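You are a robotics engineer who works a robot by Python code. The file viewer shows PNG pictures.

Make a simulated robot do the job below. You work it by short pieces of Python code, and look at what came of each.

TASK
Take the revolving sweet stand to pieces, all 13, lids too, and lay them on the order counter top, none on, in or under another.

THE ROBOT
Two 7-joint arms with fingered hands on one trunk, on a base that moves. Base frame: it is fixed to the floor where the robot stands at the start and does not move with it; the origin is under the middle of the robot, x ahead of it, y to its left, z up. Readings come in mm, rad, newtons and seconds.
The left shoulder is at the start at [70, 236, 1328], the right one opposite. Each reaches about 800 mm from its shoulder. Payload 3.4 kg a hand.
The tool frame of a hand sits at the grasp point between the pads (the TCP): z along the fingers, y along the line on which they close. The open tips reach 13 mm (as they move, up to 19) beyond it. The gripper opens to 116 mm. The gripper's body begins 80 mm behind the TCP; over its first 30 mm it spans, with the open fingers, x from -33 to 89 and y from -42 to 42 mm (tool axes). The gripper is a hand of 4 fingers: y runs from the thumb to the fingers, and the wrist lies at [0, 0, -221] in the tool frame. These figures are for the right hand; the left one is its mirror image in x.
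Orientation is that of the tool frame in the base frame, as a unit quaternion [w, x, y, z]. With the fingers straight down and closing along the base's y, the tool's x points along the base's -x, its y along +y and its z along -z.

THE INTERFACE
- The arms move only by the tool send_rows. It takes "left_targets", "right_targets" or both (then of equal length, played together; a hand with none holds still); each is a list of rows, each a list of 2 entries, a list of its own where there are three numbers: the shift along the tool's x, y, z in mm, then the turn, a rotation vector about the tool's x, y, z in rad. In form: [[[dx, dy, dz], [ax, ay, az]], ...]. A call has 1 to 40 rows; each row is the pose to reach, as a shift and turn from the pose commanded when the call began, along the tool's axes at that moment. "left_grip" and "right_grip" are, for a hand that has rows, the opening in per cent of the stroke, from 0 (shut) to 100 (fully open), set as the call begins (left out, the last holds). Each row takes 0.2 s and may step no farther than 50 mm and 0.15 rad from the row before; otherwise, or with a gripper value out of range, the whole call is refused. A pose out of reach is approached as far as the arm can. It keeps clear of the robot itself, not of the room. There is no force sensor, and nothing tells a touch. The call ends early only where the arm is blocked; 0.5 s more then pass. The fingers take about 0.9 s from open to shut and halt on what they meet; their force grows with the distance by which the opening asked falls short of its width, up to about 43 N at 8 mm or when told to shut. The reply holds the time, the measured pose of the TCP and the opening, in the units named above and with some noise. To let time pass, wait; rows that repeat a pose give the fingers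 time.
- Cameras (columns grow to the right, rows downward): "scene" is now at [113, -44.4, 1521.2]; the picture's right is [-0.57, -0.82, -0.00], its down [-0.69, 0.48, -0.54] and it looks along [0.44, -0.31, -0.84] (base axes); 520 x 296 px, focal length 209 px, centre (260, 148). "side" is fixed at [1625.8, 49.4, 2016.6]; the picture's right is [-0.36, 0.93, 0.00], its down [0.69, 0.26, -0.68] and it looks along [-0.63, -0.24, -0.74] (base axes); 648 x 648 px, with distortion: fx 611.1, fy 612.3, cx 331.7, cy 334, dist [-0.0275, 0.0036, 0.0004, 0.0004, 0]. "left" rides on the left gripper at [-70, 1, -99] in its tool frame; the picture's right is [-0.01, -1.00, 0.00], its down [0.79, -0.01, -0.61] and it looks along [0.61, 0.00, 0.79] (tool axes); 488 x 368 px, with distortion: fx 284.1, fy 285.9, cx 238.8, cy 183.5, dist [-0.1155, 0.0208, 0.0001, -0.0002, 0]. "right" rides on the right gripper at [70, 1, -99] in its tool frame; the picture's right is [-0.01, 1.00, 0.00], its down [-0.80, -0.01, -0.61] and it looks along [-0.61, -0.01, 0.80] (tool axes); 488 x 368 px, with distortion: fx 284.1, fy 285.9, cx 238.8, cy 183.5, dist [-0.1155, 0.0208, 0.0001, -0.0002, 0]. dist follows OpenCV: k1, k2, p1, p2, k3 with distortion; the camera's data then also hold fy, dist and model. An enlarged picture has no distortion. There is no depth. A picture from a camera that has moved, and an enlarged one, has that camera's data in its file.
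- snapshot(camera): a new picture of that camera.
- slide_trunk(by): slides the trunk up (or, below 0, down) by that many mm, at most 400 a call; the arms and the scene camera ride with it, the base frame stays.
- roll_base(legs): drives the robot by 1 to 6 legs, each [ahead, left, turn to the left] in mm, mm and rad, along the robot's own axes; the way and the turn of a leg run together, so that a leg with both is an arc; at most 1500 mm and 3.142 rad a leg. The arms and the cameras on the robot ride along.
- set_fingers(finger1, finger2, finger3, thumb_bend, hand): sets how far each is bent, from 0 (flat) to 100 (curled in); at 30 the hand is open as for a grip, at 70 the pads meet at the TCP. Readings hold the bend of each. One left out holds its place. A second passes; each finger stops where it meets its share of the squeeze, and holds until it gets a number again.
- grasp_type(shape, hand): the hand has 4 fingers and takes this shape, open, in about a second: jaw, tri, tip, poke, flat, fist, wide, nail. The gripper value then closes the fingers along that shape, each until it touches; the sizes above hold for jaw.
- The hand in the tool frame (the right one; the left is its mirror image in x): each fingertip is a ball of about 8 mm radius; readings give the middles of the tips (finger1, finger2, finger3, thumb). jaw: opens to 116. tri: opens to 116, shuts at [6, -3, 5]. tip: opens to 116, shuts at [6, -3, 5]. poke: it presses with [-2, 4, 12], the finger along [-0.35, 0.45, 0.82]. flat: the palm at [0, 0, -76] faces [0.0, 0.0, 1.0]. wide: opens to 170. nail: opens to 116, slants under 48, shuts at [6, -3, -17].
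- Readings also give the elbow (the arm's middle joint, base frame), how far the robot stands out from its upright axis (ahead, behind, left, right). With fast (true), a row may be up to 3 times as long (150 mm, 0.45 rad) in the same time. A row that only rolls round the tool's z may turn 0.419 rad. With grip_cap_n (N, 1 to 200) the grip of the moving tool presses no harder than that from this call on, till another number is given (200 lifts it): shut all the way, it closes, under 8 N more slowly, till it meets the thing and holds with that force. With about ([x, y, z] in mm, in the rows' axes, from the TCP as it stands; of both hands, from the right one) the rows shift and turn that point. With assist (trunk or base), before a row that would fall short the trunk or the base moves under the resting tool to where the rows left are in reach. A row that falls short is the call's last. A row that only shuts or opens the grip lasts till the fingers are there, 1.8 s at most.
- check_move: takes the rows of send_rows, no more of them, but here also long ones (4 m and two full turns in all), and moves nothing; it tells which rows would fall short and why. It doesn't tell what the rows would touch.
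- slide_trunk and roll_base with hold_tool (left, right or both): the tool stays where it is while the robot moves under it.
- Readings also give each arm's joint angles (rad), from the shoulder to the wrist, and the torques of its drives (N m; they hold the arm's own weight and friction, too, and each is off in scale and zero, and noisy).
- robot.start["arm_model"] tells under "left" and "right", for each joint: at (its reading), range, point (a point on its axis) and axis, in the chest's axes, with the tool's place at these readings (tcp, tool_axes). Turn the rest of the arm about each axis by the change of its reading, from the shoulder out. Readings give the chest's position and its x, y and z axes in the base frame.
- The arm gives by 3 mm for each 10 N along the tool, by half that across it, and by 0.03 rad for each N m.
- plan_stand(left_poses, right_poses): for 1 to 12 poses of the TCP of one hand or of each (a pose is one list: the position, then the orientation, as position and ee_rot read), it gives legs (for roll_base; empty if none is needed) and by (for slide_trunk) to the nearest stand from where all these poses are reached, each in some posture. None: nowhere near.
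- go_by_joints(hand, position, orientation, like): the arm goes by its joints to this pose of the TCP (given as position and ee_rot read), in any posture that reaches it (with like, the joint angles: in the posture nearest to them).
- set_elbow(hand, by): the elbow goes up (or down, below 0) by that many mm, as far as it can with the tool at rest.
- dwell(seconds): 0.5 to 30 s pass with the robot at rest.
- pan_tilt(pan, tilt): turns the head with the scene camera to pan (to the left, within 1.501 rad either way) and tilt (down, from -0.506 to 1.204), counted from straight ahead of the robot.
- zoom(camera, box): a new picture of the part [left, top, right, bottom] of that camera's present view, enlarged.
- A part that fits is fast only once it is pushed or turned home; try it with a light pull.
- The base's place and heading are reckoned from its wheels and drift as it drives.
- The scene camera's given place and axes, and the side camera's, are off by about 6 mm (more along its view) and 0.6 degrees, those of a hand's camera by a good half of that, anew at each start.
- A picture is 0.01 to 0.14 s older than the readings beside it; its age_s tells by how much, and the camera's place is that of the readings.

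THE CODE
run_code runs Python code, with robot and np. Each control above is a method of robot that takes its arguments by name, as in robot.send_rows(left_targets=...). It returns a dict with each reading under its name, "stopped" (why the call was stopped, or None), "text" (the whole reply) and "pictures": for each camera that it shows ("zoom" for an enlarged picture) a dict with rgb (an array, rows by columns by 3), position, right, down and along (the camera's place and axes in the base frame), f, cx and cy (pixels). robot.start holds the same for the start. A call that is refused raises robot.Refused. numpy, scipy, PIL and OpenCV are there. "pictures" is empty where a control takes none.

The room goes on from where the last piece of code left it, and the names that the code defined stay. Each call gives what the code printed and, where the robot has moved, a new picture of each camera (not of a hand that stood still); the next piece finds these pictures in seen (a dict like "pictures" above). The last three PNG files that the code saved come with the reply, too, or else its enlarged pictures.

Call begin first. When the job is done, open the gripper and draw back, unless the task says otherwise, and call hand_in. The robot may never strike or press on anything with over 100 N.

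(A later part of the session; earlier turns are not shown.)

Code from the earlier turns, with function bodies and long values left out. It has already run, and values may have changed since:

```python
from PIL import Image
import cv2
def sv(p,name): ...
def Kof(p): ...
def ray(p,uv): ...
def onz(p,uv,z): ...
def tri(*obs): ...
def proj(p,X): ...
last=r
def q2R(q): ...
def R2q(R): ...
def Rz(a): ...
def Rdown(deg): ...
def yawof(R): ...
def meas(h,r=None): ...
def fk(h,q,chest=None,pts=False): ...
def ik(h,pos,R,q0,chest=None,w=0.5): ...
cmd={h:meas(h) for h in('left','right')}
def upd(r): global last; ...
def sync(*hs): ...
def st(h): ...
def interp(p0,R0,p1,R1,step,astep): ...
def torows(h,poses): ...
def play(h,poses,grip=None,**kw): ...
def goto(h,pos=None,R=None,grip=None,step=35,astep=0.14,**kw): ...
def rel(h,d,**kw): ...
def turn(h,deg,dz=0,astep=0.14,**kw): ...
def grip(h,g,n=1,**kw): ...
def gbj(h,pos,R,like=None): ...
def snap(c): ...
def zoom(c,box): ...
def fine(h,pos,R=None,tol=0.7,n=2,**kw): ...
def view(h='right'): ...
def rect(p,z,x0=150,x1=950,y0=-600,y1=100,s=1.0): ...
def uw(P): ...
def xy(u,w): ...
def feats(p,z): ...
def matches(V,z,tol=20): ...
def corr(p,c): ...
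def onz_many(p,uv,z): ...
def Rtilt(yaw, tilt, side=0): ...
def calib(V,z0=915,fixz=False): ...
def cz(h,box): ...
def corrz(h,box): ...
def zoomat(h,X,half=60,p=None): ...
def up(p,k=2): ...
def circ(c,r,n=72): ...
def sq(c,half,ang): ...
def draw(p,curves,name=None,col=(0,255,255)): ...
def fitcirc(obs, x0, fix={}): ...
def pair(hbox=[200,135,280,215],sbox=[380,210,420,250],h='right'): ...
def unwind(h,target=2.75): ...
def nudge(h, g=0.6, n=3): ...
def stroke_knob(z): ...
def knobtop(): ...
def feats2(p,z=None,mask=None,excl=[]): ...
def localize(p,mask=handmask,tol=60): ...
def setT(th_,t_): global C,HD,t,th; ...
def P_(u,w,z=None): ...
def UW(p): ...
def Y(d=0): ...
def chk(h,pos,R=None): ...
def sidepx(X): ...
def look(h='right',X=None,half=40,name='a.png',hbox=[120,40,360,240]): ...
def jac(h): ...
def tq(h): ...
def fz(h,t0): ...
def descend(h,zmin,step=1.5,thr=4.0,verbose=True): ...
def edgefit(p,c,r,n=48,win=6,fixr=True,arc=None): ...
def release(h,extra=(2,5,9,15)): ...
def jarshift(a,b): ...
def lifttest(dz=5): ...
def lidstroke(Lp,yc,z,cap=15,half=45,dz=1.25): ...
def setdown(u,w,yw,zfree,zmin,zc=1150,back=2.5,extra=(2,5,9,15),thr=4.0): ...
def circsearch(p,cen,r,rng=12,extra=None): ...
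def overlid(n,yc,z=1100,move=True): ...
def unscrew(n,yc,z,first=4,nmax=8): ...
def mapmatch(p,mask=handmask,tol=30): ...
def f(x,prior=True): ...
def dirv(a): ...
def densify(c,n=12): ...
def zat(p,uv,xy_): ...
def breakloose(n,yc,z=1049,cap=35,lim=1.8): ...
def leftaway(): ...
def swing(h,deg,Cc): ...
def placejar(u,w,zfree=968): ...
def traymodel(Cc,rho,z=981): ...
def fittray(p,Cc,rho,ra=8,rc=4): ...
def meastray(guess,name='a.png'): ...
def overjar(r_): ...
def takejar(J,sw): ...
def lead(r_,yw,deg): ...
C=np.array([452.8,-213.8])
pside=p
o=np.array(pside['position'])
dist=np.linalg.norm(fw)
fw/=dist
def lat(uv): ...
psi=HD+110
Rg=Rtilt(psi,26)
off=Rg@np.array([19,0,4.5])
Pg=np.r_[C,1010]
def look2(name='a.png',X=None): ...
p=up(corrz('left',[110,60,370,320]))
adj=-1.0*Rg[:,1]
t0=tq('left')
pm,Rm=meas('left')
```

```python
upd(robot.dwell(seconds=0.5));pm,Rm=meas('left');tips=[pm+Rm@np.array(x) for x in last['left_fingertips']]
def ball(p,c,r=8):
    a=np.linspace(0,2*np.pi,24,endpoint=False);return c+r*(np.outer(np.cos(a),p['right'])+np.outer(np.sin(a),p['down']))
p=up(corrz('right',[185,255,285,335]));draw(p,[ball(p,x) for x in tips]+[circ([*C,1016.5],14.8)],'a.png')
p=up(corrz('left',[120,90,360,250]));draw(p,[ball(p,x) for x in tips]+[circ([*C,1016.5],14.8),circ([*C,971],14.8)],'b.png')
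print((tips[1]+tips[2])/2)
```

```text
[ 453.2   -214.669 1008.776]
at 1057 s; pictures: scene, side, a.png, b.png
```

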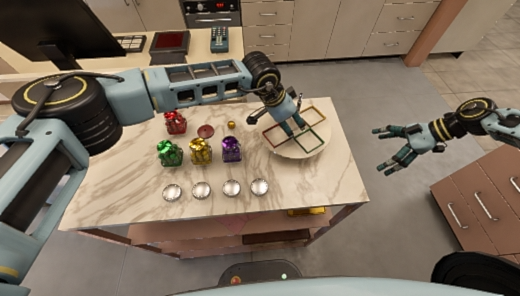

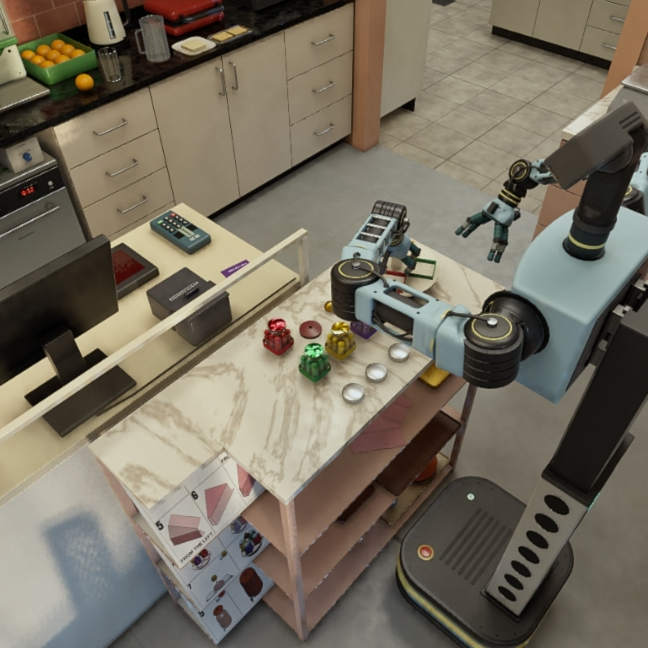

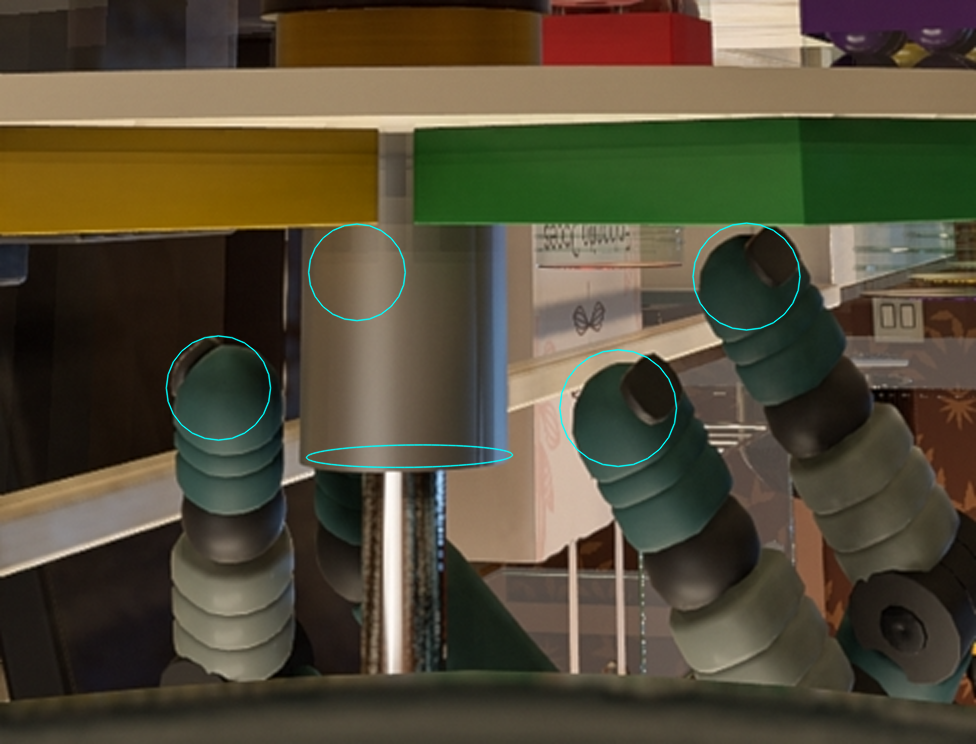

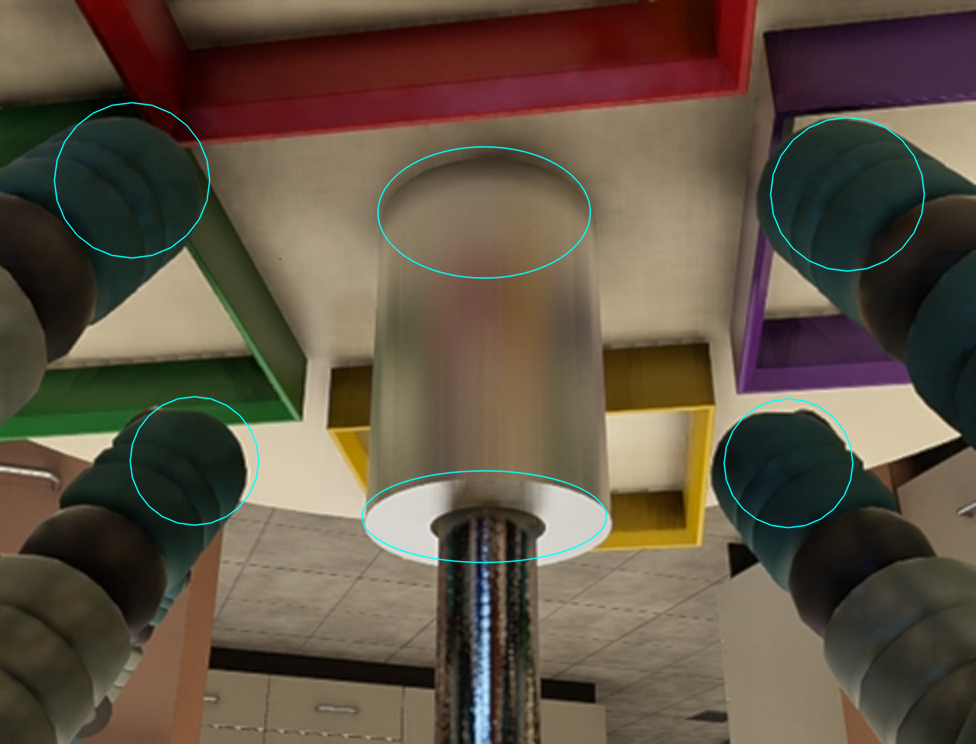

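```python
rel('left',[*(-1.6*dirv(psi)),1.2])
grip('left',0,grip_cap_n=25);upd(robot.dwell(seconds=0.5));print(last['left_opening'],last['left_fingertips'])
look2('b.png')
t0=tq('left')
for k in range(5):
    rel('left',[0,0,4],step=2);print(meas('left')[0]-cmd['left'][0],fz('left',t0))
look2()
```

```text
5.7 [[-19.0, 6.1, 4.0], [19.1, 18.4, 3.7], [18.7, -19.9, 3.6], [-19.0, -3.1, 3.3]]
[ 0.249 -1.217 -2.016] -4.015283304137412
[ 0.549 -2.117 -2.316] -4.749849053254113
[-0.351 -1.017 -1.816] -4.51849104351834
[ 0.349 -1.017 -0.916] -5.579826836862733
[-0.751 -1.217 -1.416] -4.33934921684547
at 1065 s; pictures: scene, left, side, b.png, a.png
```

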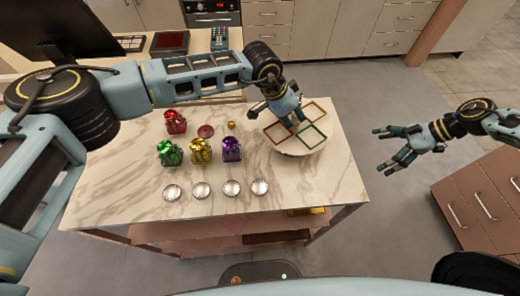

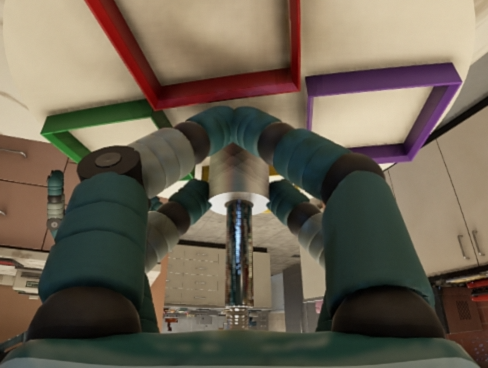

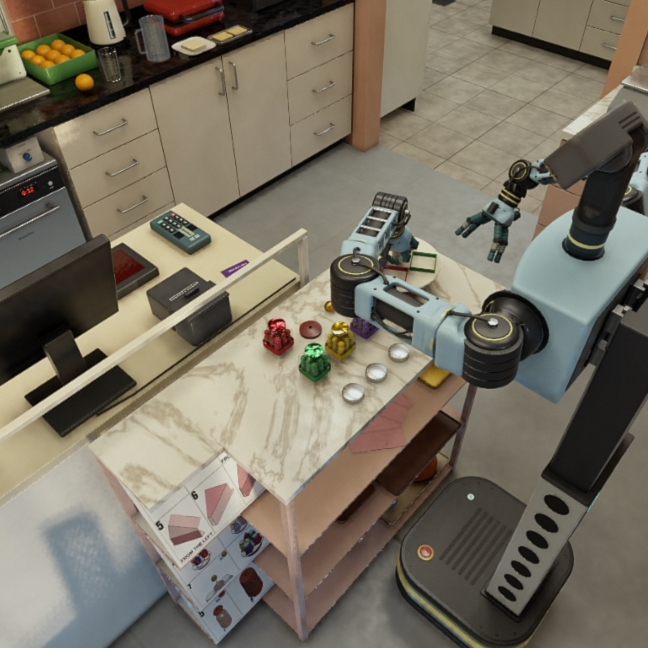

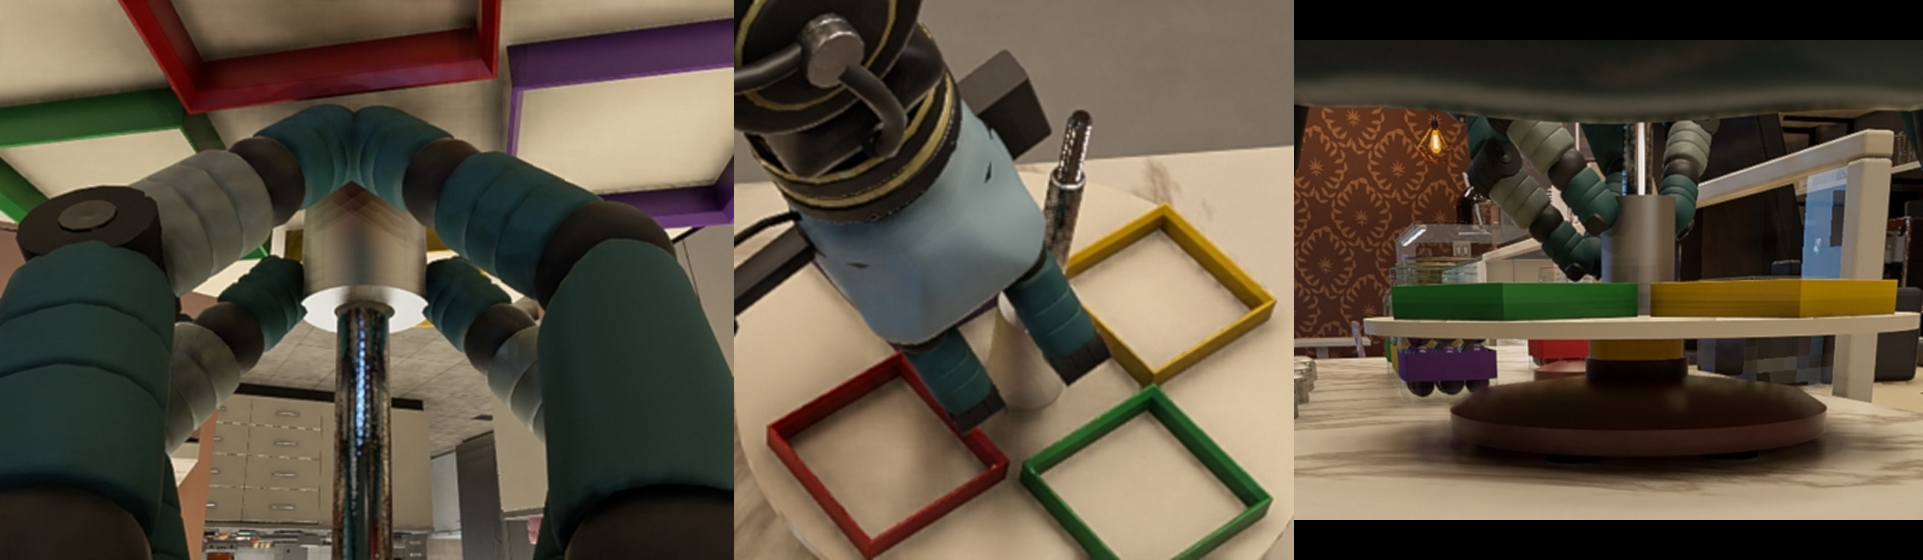

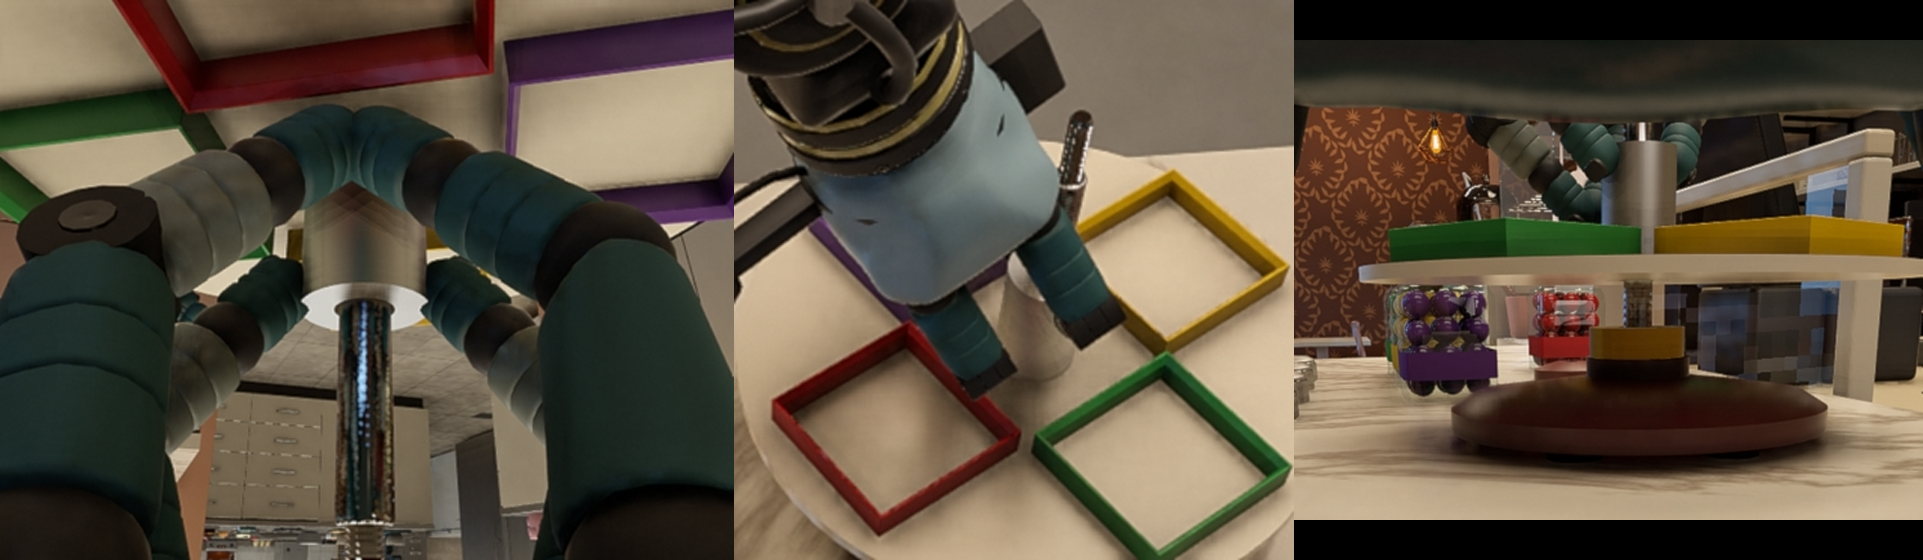

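```python
t0=tq('left');ims=[]
for k in range(14):
    tp=tq('left');rel('left',[0,0,10],step=3.4);f=fz('left',t0);print(k,meas('left')[0]-cmd['left'][0],'%.1f %.1f'%(f,fz('left',tp)))
    if k in(3,7,11): ims.append(zoom('right',[150,210,320,335])['rgb'][::-1,::-1])
    if fz('left',tp)<-3.5 or f<-6: break
if ims: Image.fromarray(np.hstack(ims)).save('b.png')
look2(X=np.r_[C,1110])
```

```text
0 [-0.751 -0.317 -0.716] -0.6 -0.6
1 [-0.751 -0.417 -2.316] -1.2 -0.5
2 [ 0.149 -0.417 -1.516] 0.2 1.4
3 [ 0.649 -0.117 -0.016] 0.8 0.6
4 [ 1.149 -1.817  0.284] 0.5 -0.3
5 [-0.751 -0.817 -0.516] 0.5 0.1
6 [-0.951 -1.717 -0.716] 0.5 -0.0
7 [-0.151 -1.917 -1.016] 0.5 0.1
8 [ 0.249 -0.717 -1.316] 0.6 0.2
9 [-1.251 -0.517  0.584] 0.5 -0.2
10 [ 0.249 -0.717 -2.016] 0.8 0.4
11 [-1.051 -0.417 -0.716] 0.8 0.0
12 [-0.051  0.183  0.084] 1.0 0.1
13 [-1.451 -0.317 -0.516] 0.8 -0.1
at 1079 s; pictures: scene, left, side, b.png, a.png
```

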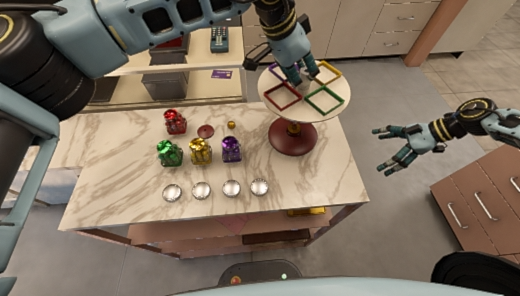

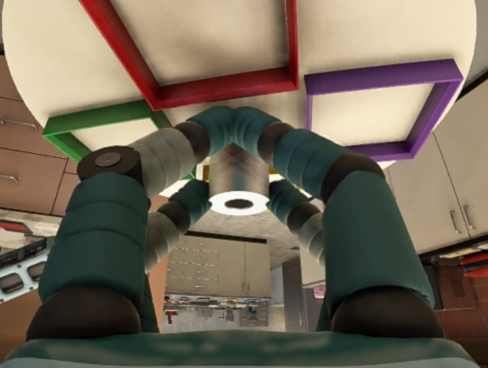

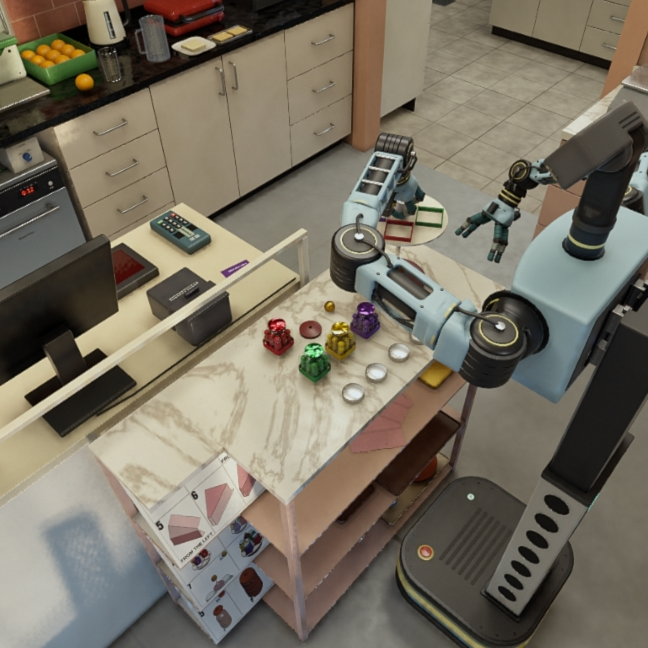

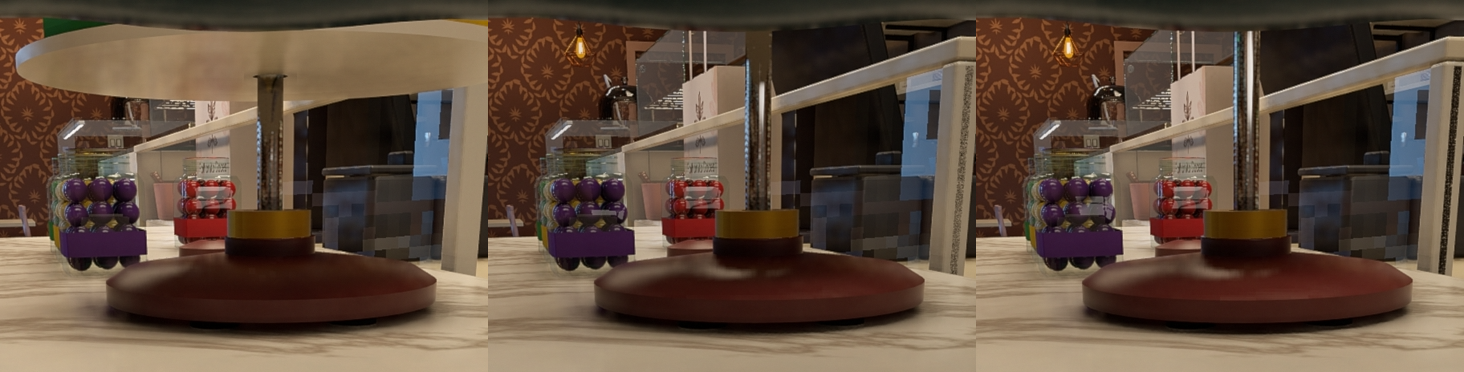

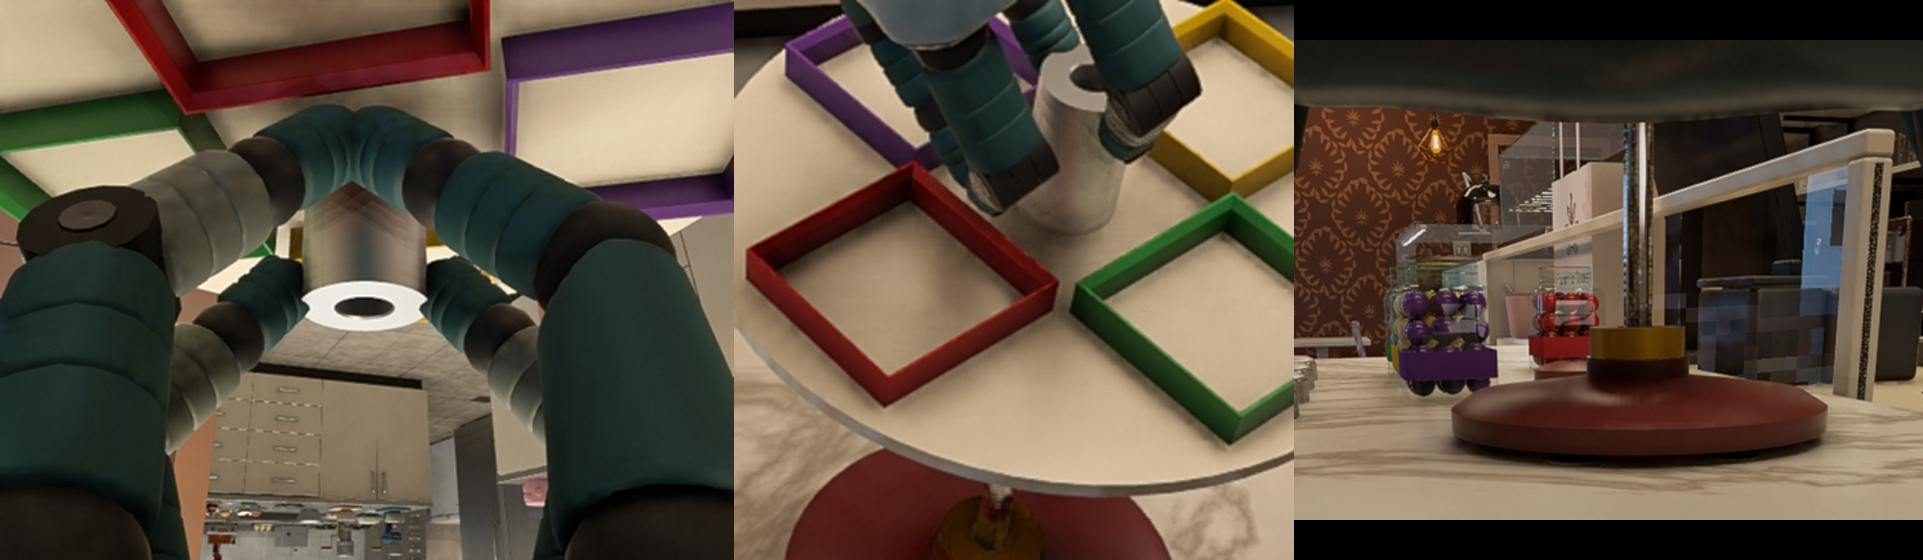

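```python
rel('left',[0,0,8],step=4)
p0=cmd['left'][0].copy();dxy=P_(712,245)-C
ok=goto('left',p0+[*(P_(712,215)-C),0],step=14)
if ok: ok=goto('left',p0+[*dxy,-60],step=12)
if ok: ok=goto('left',[*(p0[:2]+dxy),1003],step=12)
st('left');print(last['left_fingertips'])
X=P_(712,245,960)
p=snap('scene');u,v=proj(p,X)[0];sv(up(zoom('scene',[max(0,u-90),v-60,u+100,v+60])),'a.png')
u,v=sidepx(X);sv(zoom('side',[u-90,v-90,u+90,v+90]),'b.png')
```

```text
left t 1092.8 pos [ 977.2 -417.4 1004.4] yaw 0.5 z-axis [-0.435 -0.004 -0.901] open 5.7 q [ 1.206  1.169 -1.346  1.173 -1.216  1.279  0.244] stopped None
[[-19.0, 6.1, 4.0], [19.1, 18.4, 3.7], [18.7, -19.9, 3.6], [-19.0, -3.1, 3.3]]
at 1093 s; pictures: scene, left, side, a.png, b.png
```

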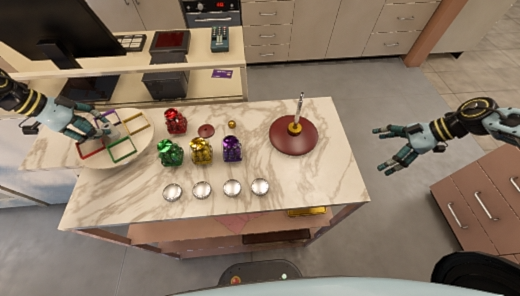

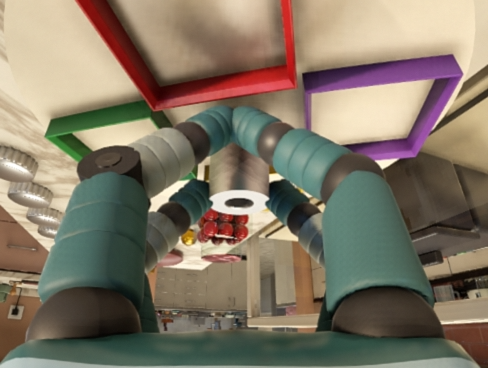

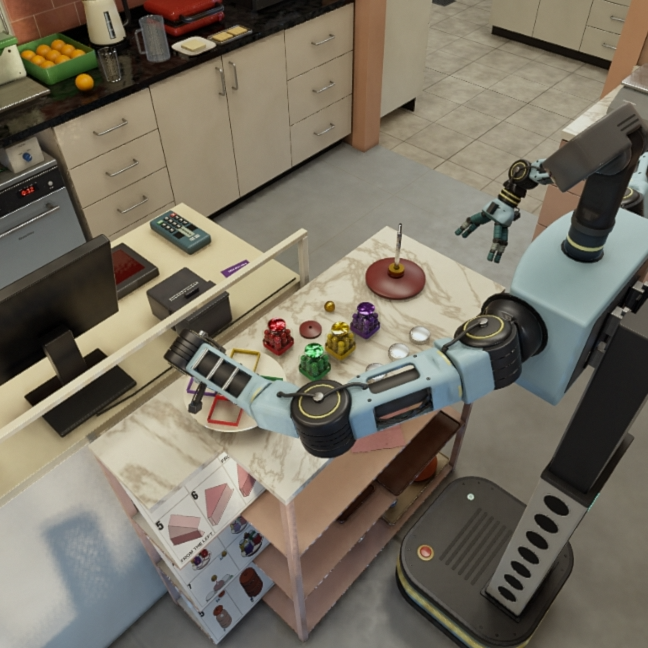

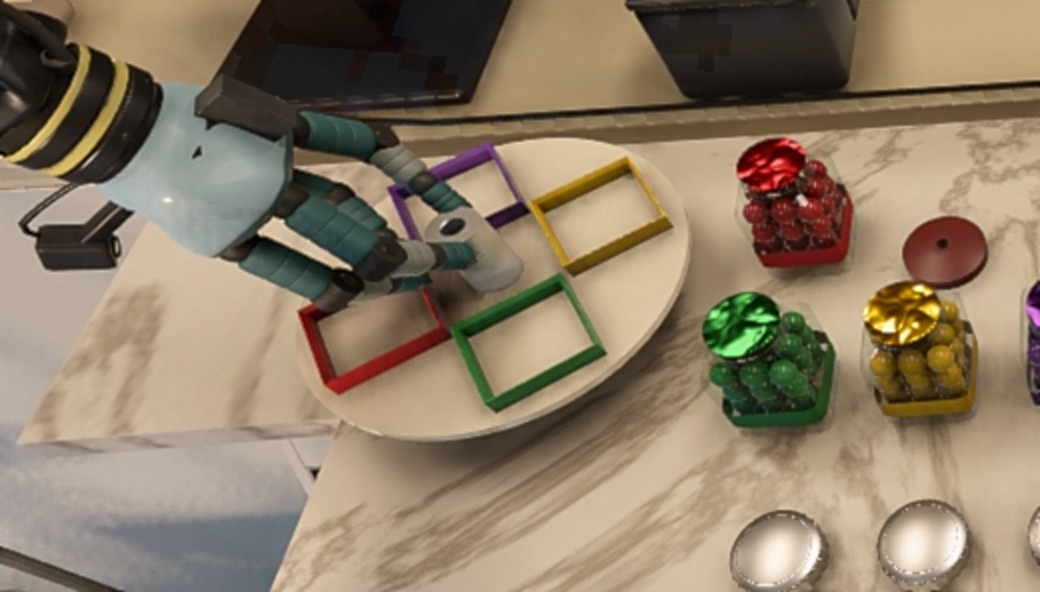

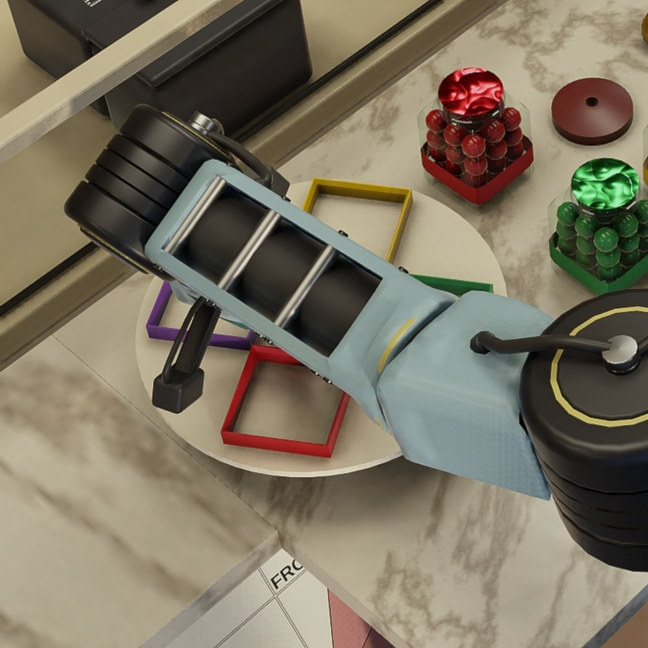

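```python
rel('left',[*(P_(705,235)-P_(712,245)),0],step=8)
p0=cmd['left'][0].copy();goto('left',[p0[0],p0[1],975],step=8)
ok=descend('left',950,thr=5.5);print(ok)
if ok:
    rel('left',[0,0,1.0])
    for g in (15,22,26,32,42,50): grip('left',g,n=2)
    rel('left',[*(8*dirv(psi)),30],step=8);rel('left',[*(10*dirv(psi)),150],step=25)
st('left')
X=P_(712,245,960)
p=snap('scene');u,v=proj(p,X)[0];sv(up(zoom('scene',[max(0,u-90),v-60,u+100,v+60])),'a.png')
```

```text
z 972.0 meas 973.4 f 0.3
z 970.5 meas 971.3 f 0.5
z 969.0 meas 970.2 f 0.2
z 967.5 meas 968.4 f 0.3
z 966.0 meas 966.9 f 0.4
z 964.5 meas 964.3 f -0.1
z 963.0 meas 964.8 f 0.6
z 961.5 meas 960.8 f 0.3
z 960.0 meas 961.8 f 4.2
off by [2.504 0.359 3.1  ] 0.006726349765255445
z 958.5 meas 961.6 f 6.5
True
left t 1110.5 pos [ 992.1 -405.3 1142. ] yaw 0.4 z-axis [-0.436 -0.003 -0.9  ] open 57.4 q [ 1.41   1.251 -1.201  1.265 -1.264  1.595  0.389] stopped None
at 1110 s; pictures: scene, left, side, a.png
```

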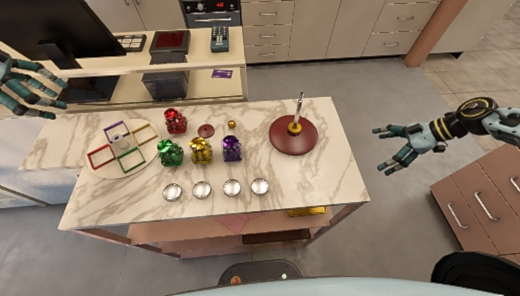

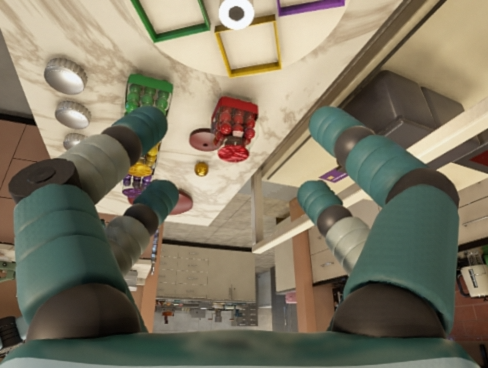

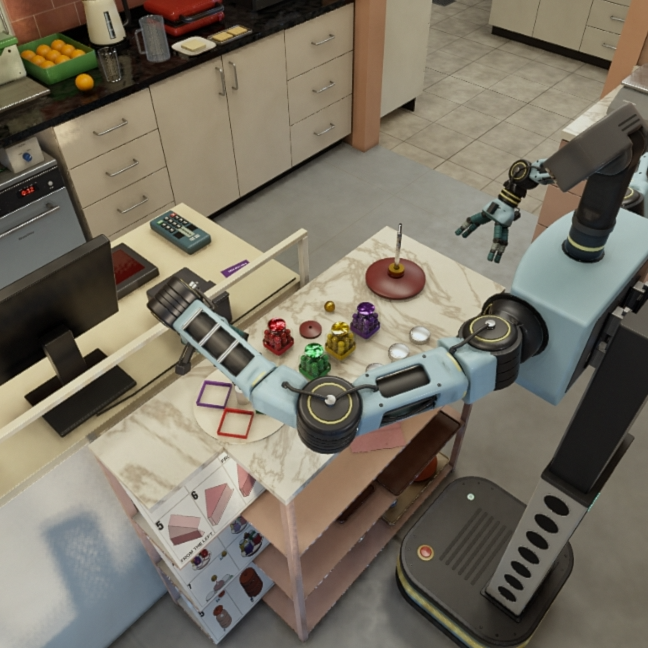

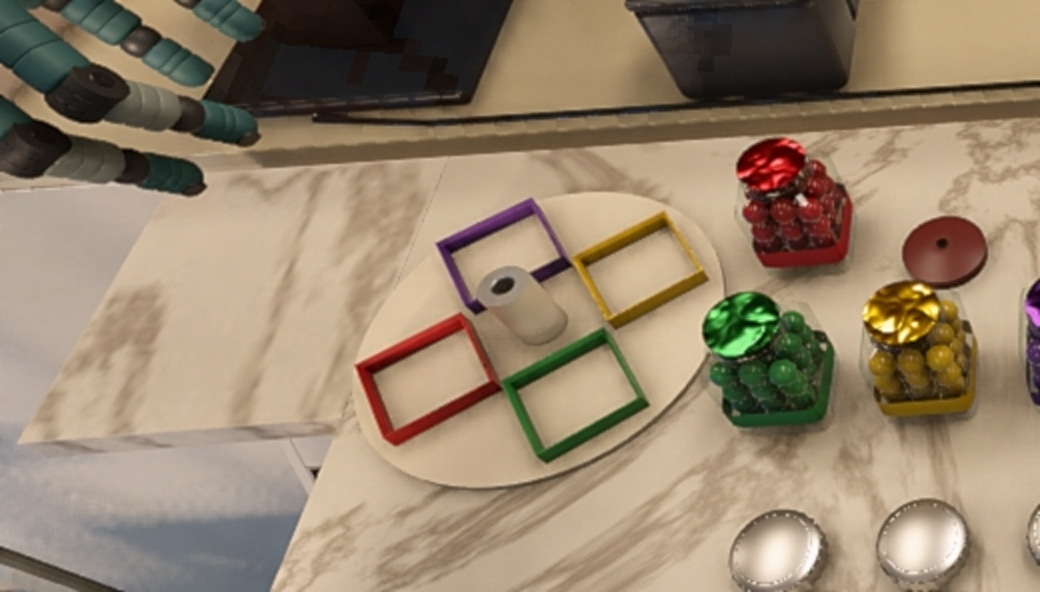

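```python
psi=HD+110;Rg=Rtilt(psi,50);off=Rg@np.array([-19,0,4.5]);Pg=np.r_[C,962]
goto('left',P_(560,170,1150),Rtilt(psi,35),grip=56);goto('left',Pg-off+[*(110*dirv(psi)),130],Rg);st('left')
goto('left',Pg-off+[*(50*dirv(psi)),70],step=20);nudge('left');goto('left',Pg-off+[*(15*dirv(psi)),25],step=12);st('left')
def overlay():
    upd(robot.dwell(seconds=0.5));pm,Rm=meas('left');tips=[pm+Rm@np.array(x) for x in last['left_fingertips']]
    mod=[circ([*C,966],20),circ([*C,954.3],20)]
    p=up(corrz('right',[175,225,295,315]));draw(p,[ball(p,x) for x in tips]+mod,'a.png')
    p=up(corrz('left',[110,20,370,220]));draw(p,[ball(p,x) for x in tips]+mod,'b.png')
    p=snap('scene');u,v=proj(p,[*C,1030])[0];sv(up(zoom('scene',[u-70,v-40,u+40,v+40])),'c.png')
    print((tips[0]+tips[3])/2,Pg)
overlay()
```

```text
left t 1115.4 pos [ 555.4 -214.4 1109. ] yaw 0.4 z-axis [-0.764 -0.007 -0.645] open 64.5 q [ 1.23   0.674 -1.332  1.934 -1.808  0.815  1.56 ] stopped None
left t 1120.2 pos [ 459.9 -215.8 1005.8] yaw 0.4 z-axis [-0.767 -0.004 -0.642] open 64.5 q [ 1.112  0.307 -1.45   1.485 -1.932  0.635  1.477] stopped None
[ 468.51  -216.234  987.81 ] [ 452.8 -213.8  962. ]
at 1121 s; pictures: scene, left, side, a.png, b.png, c.png
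```

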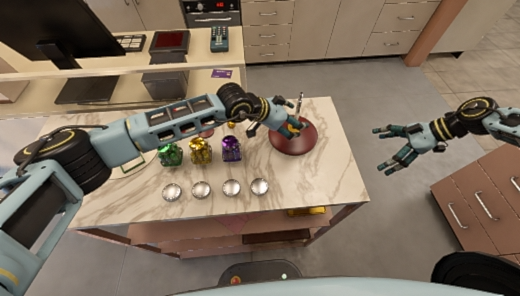

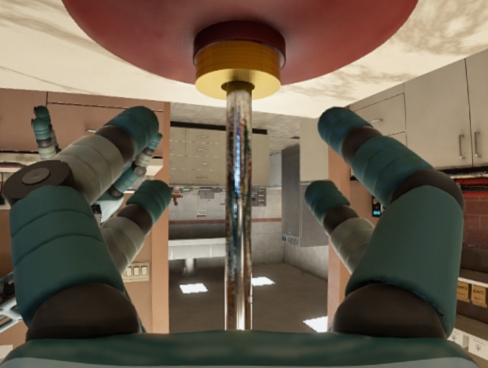

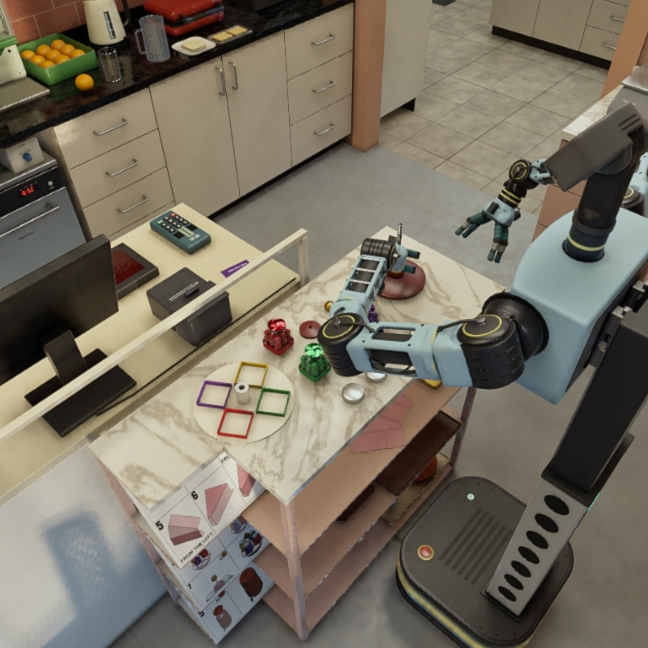

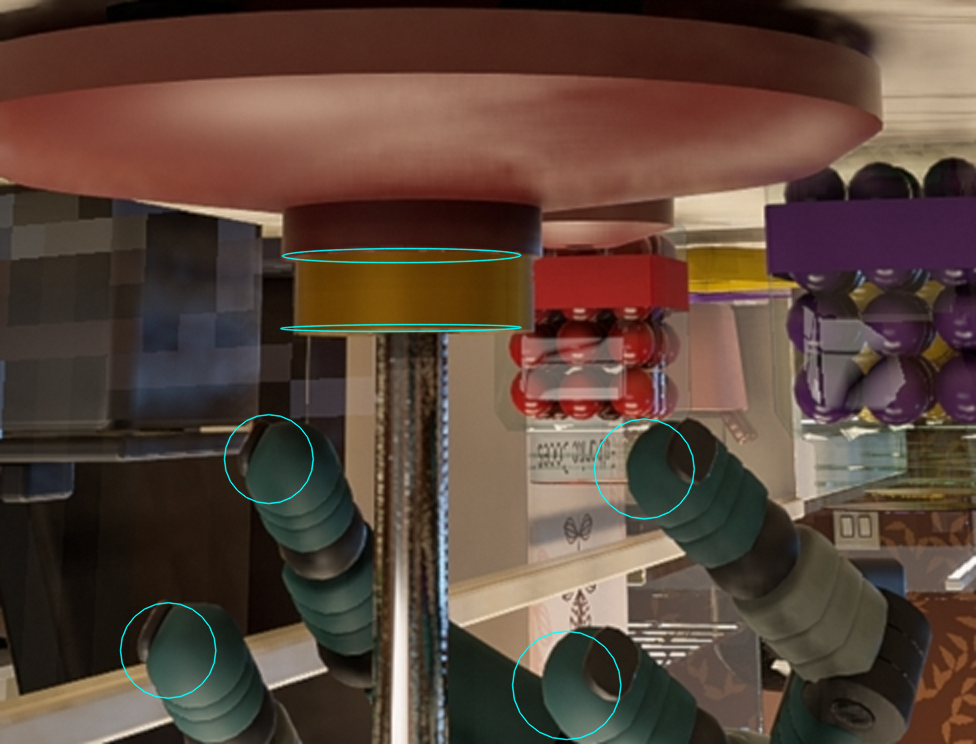

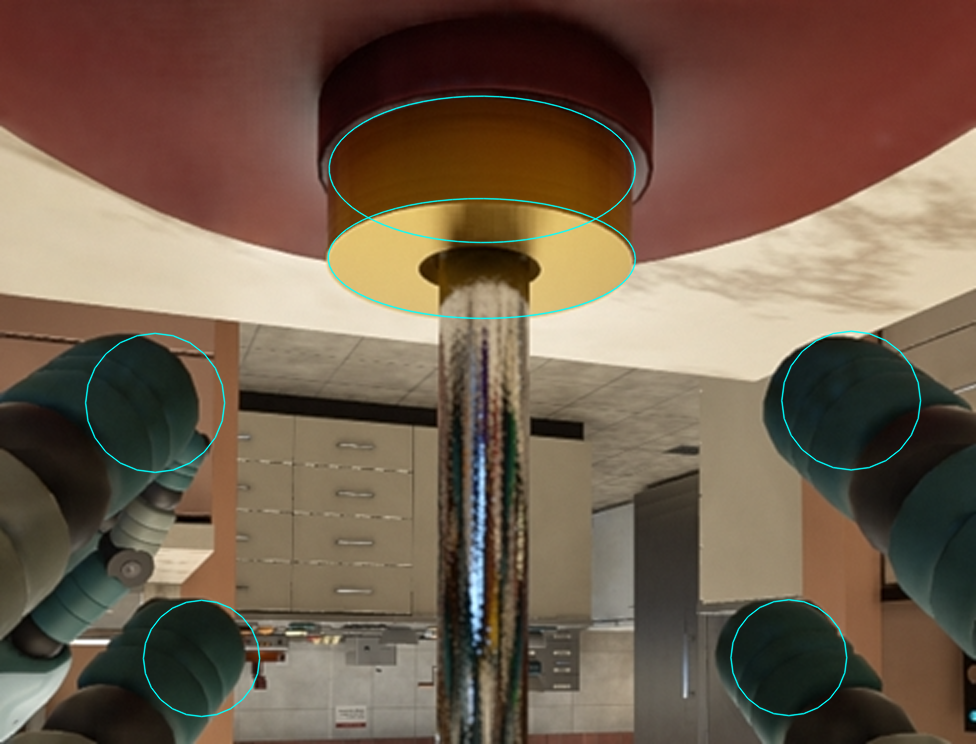

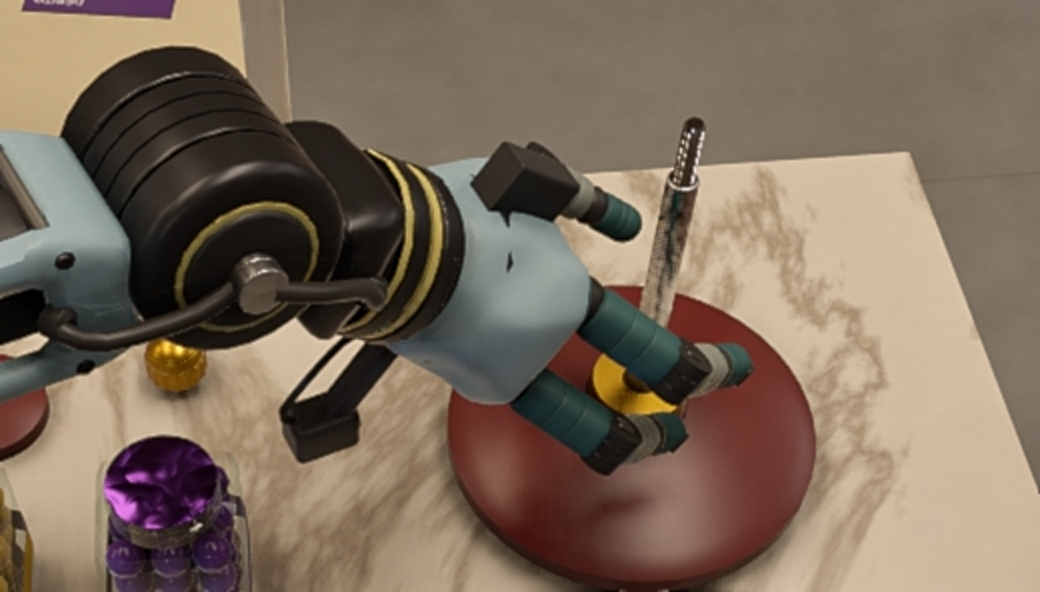

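```python
goto('left',Pg-off+[*(2*dirv(psi)),8],step=6);t0=tq('left');goto('left',Pg-off+[*(-0.7*dirv(psi)),0],step=3);print(fz('left',t0));st('left')
overlay()
```

```text
0.22944369457031377
left t 1122.9 pos [ 444.  -215.2  979.9] yaw 0.4 z-axis [-0.767 -0.004 -0.642] open 64.5 q [ 1.077  0.23  -1.466  1.37  -1.929  0.592  1.426] stopped None
[ 452.41  -215.634  962.01 ] [ 452.8 -213.8  962. ]
at 1123 s; pictures: scene, left, side, a.png, b.png, c.png
```

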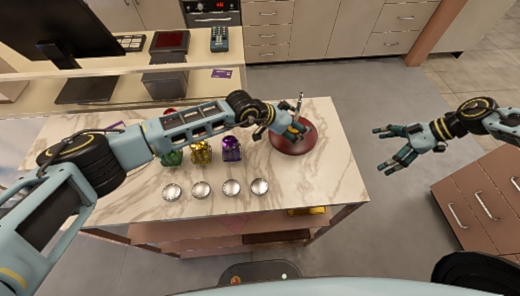

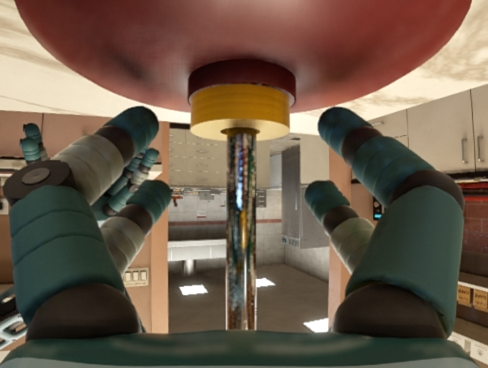

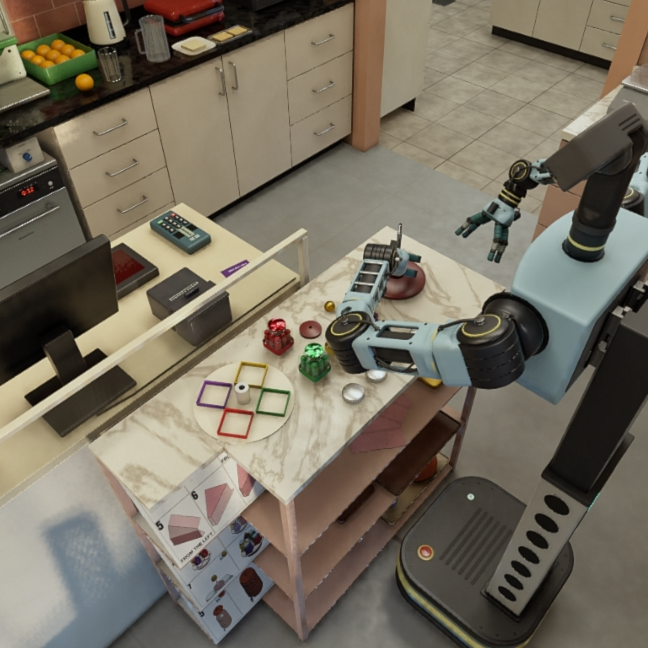

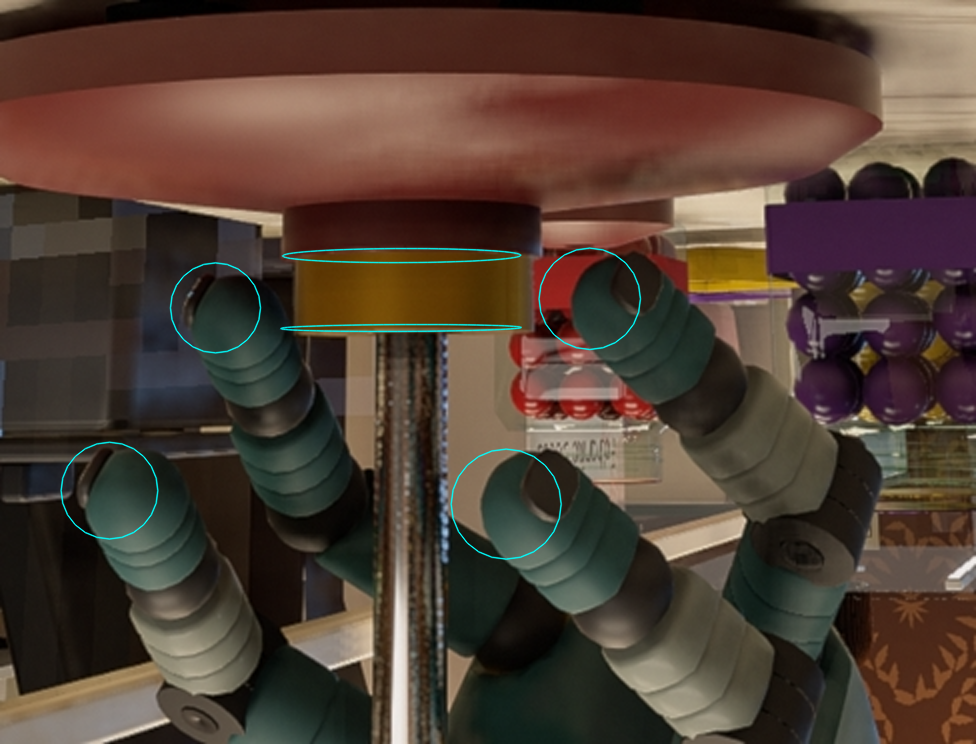

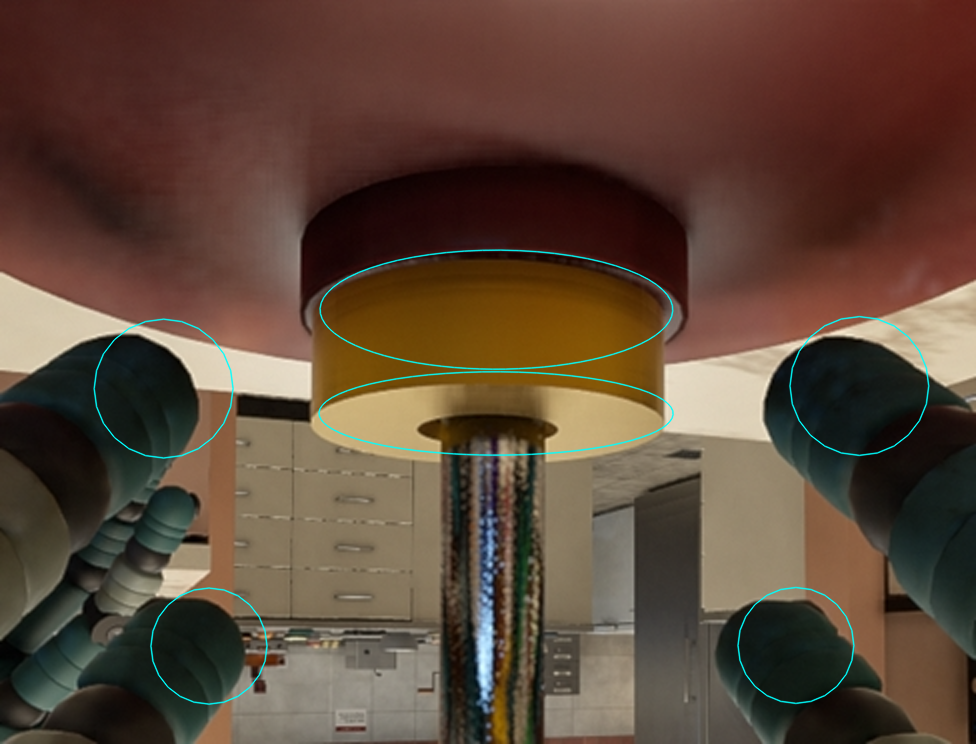

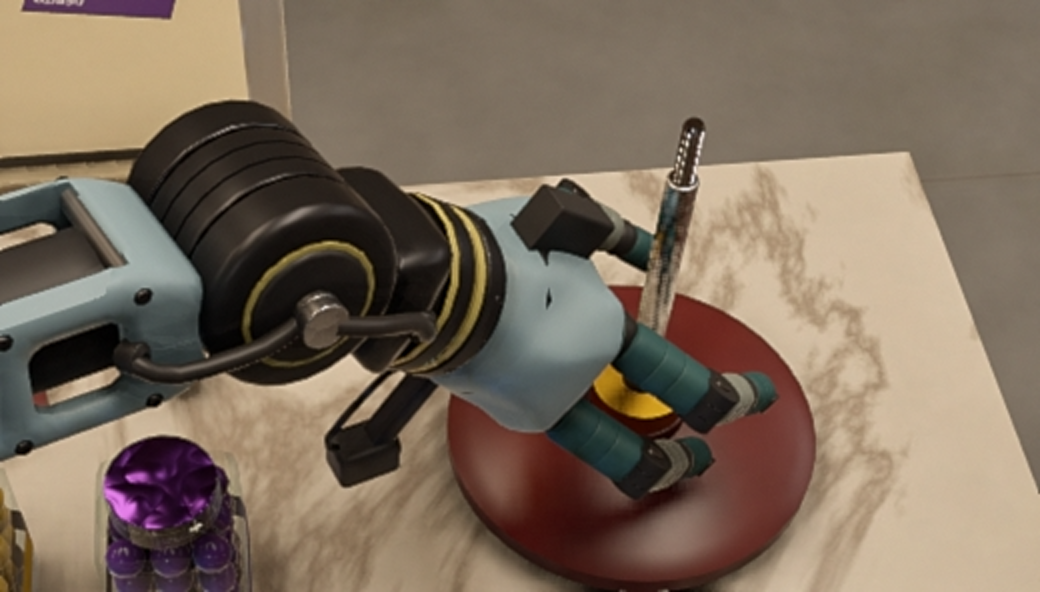

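```python
rel('left',np.array([0,0,-1.3])-0.7*Rg[:,1])
grip('left',0,grip_cap_n=16);upd(robot.dwell(seconds=0.5));print(last['left_opening'],last['left_fingertips'])
t0=tq('left')
for k in range(4):
    rel('left',[0,0,3],step=1.5);print(meas('left')[0]-cmd['left'][0],fz('left',t0))
look2(X=np.r_[C,1000])
sv(up(zoom('left',[130,50,350,220])),'b.png')
```

```text
26.6 [[-19.2, 29.2, 4.5], [19.6, 9.2, 5.8], [18.9, -9.4, 5.2], [-19.1, -27.9, 4.1]]
[-0.535 -1.891 -0.647] -2.817987308876899
[-1.235 -1.591 -0.547] -3.9685761807261035
[-0.835 -0.891 -0.947] -3.410585360069899
[-1.035 -1.991  0.053] -3.659244892965797
at 1130 s; pictures: scene, left, side, a.png, b.png
```

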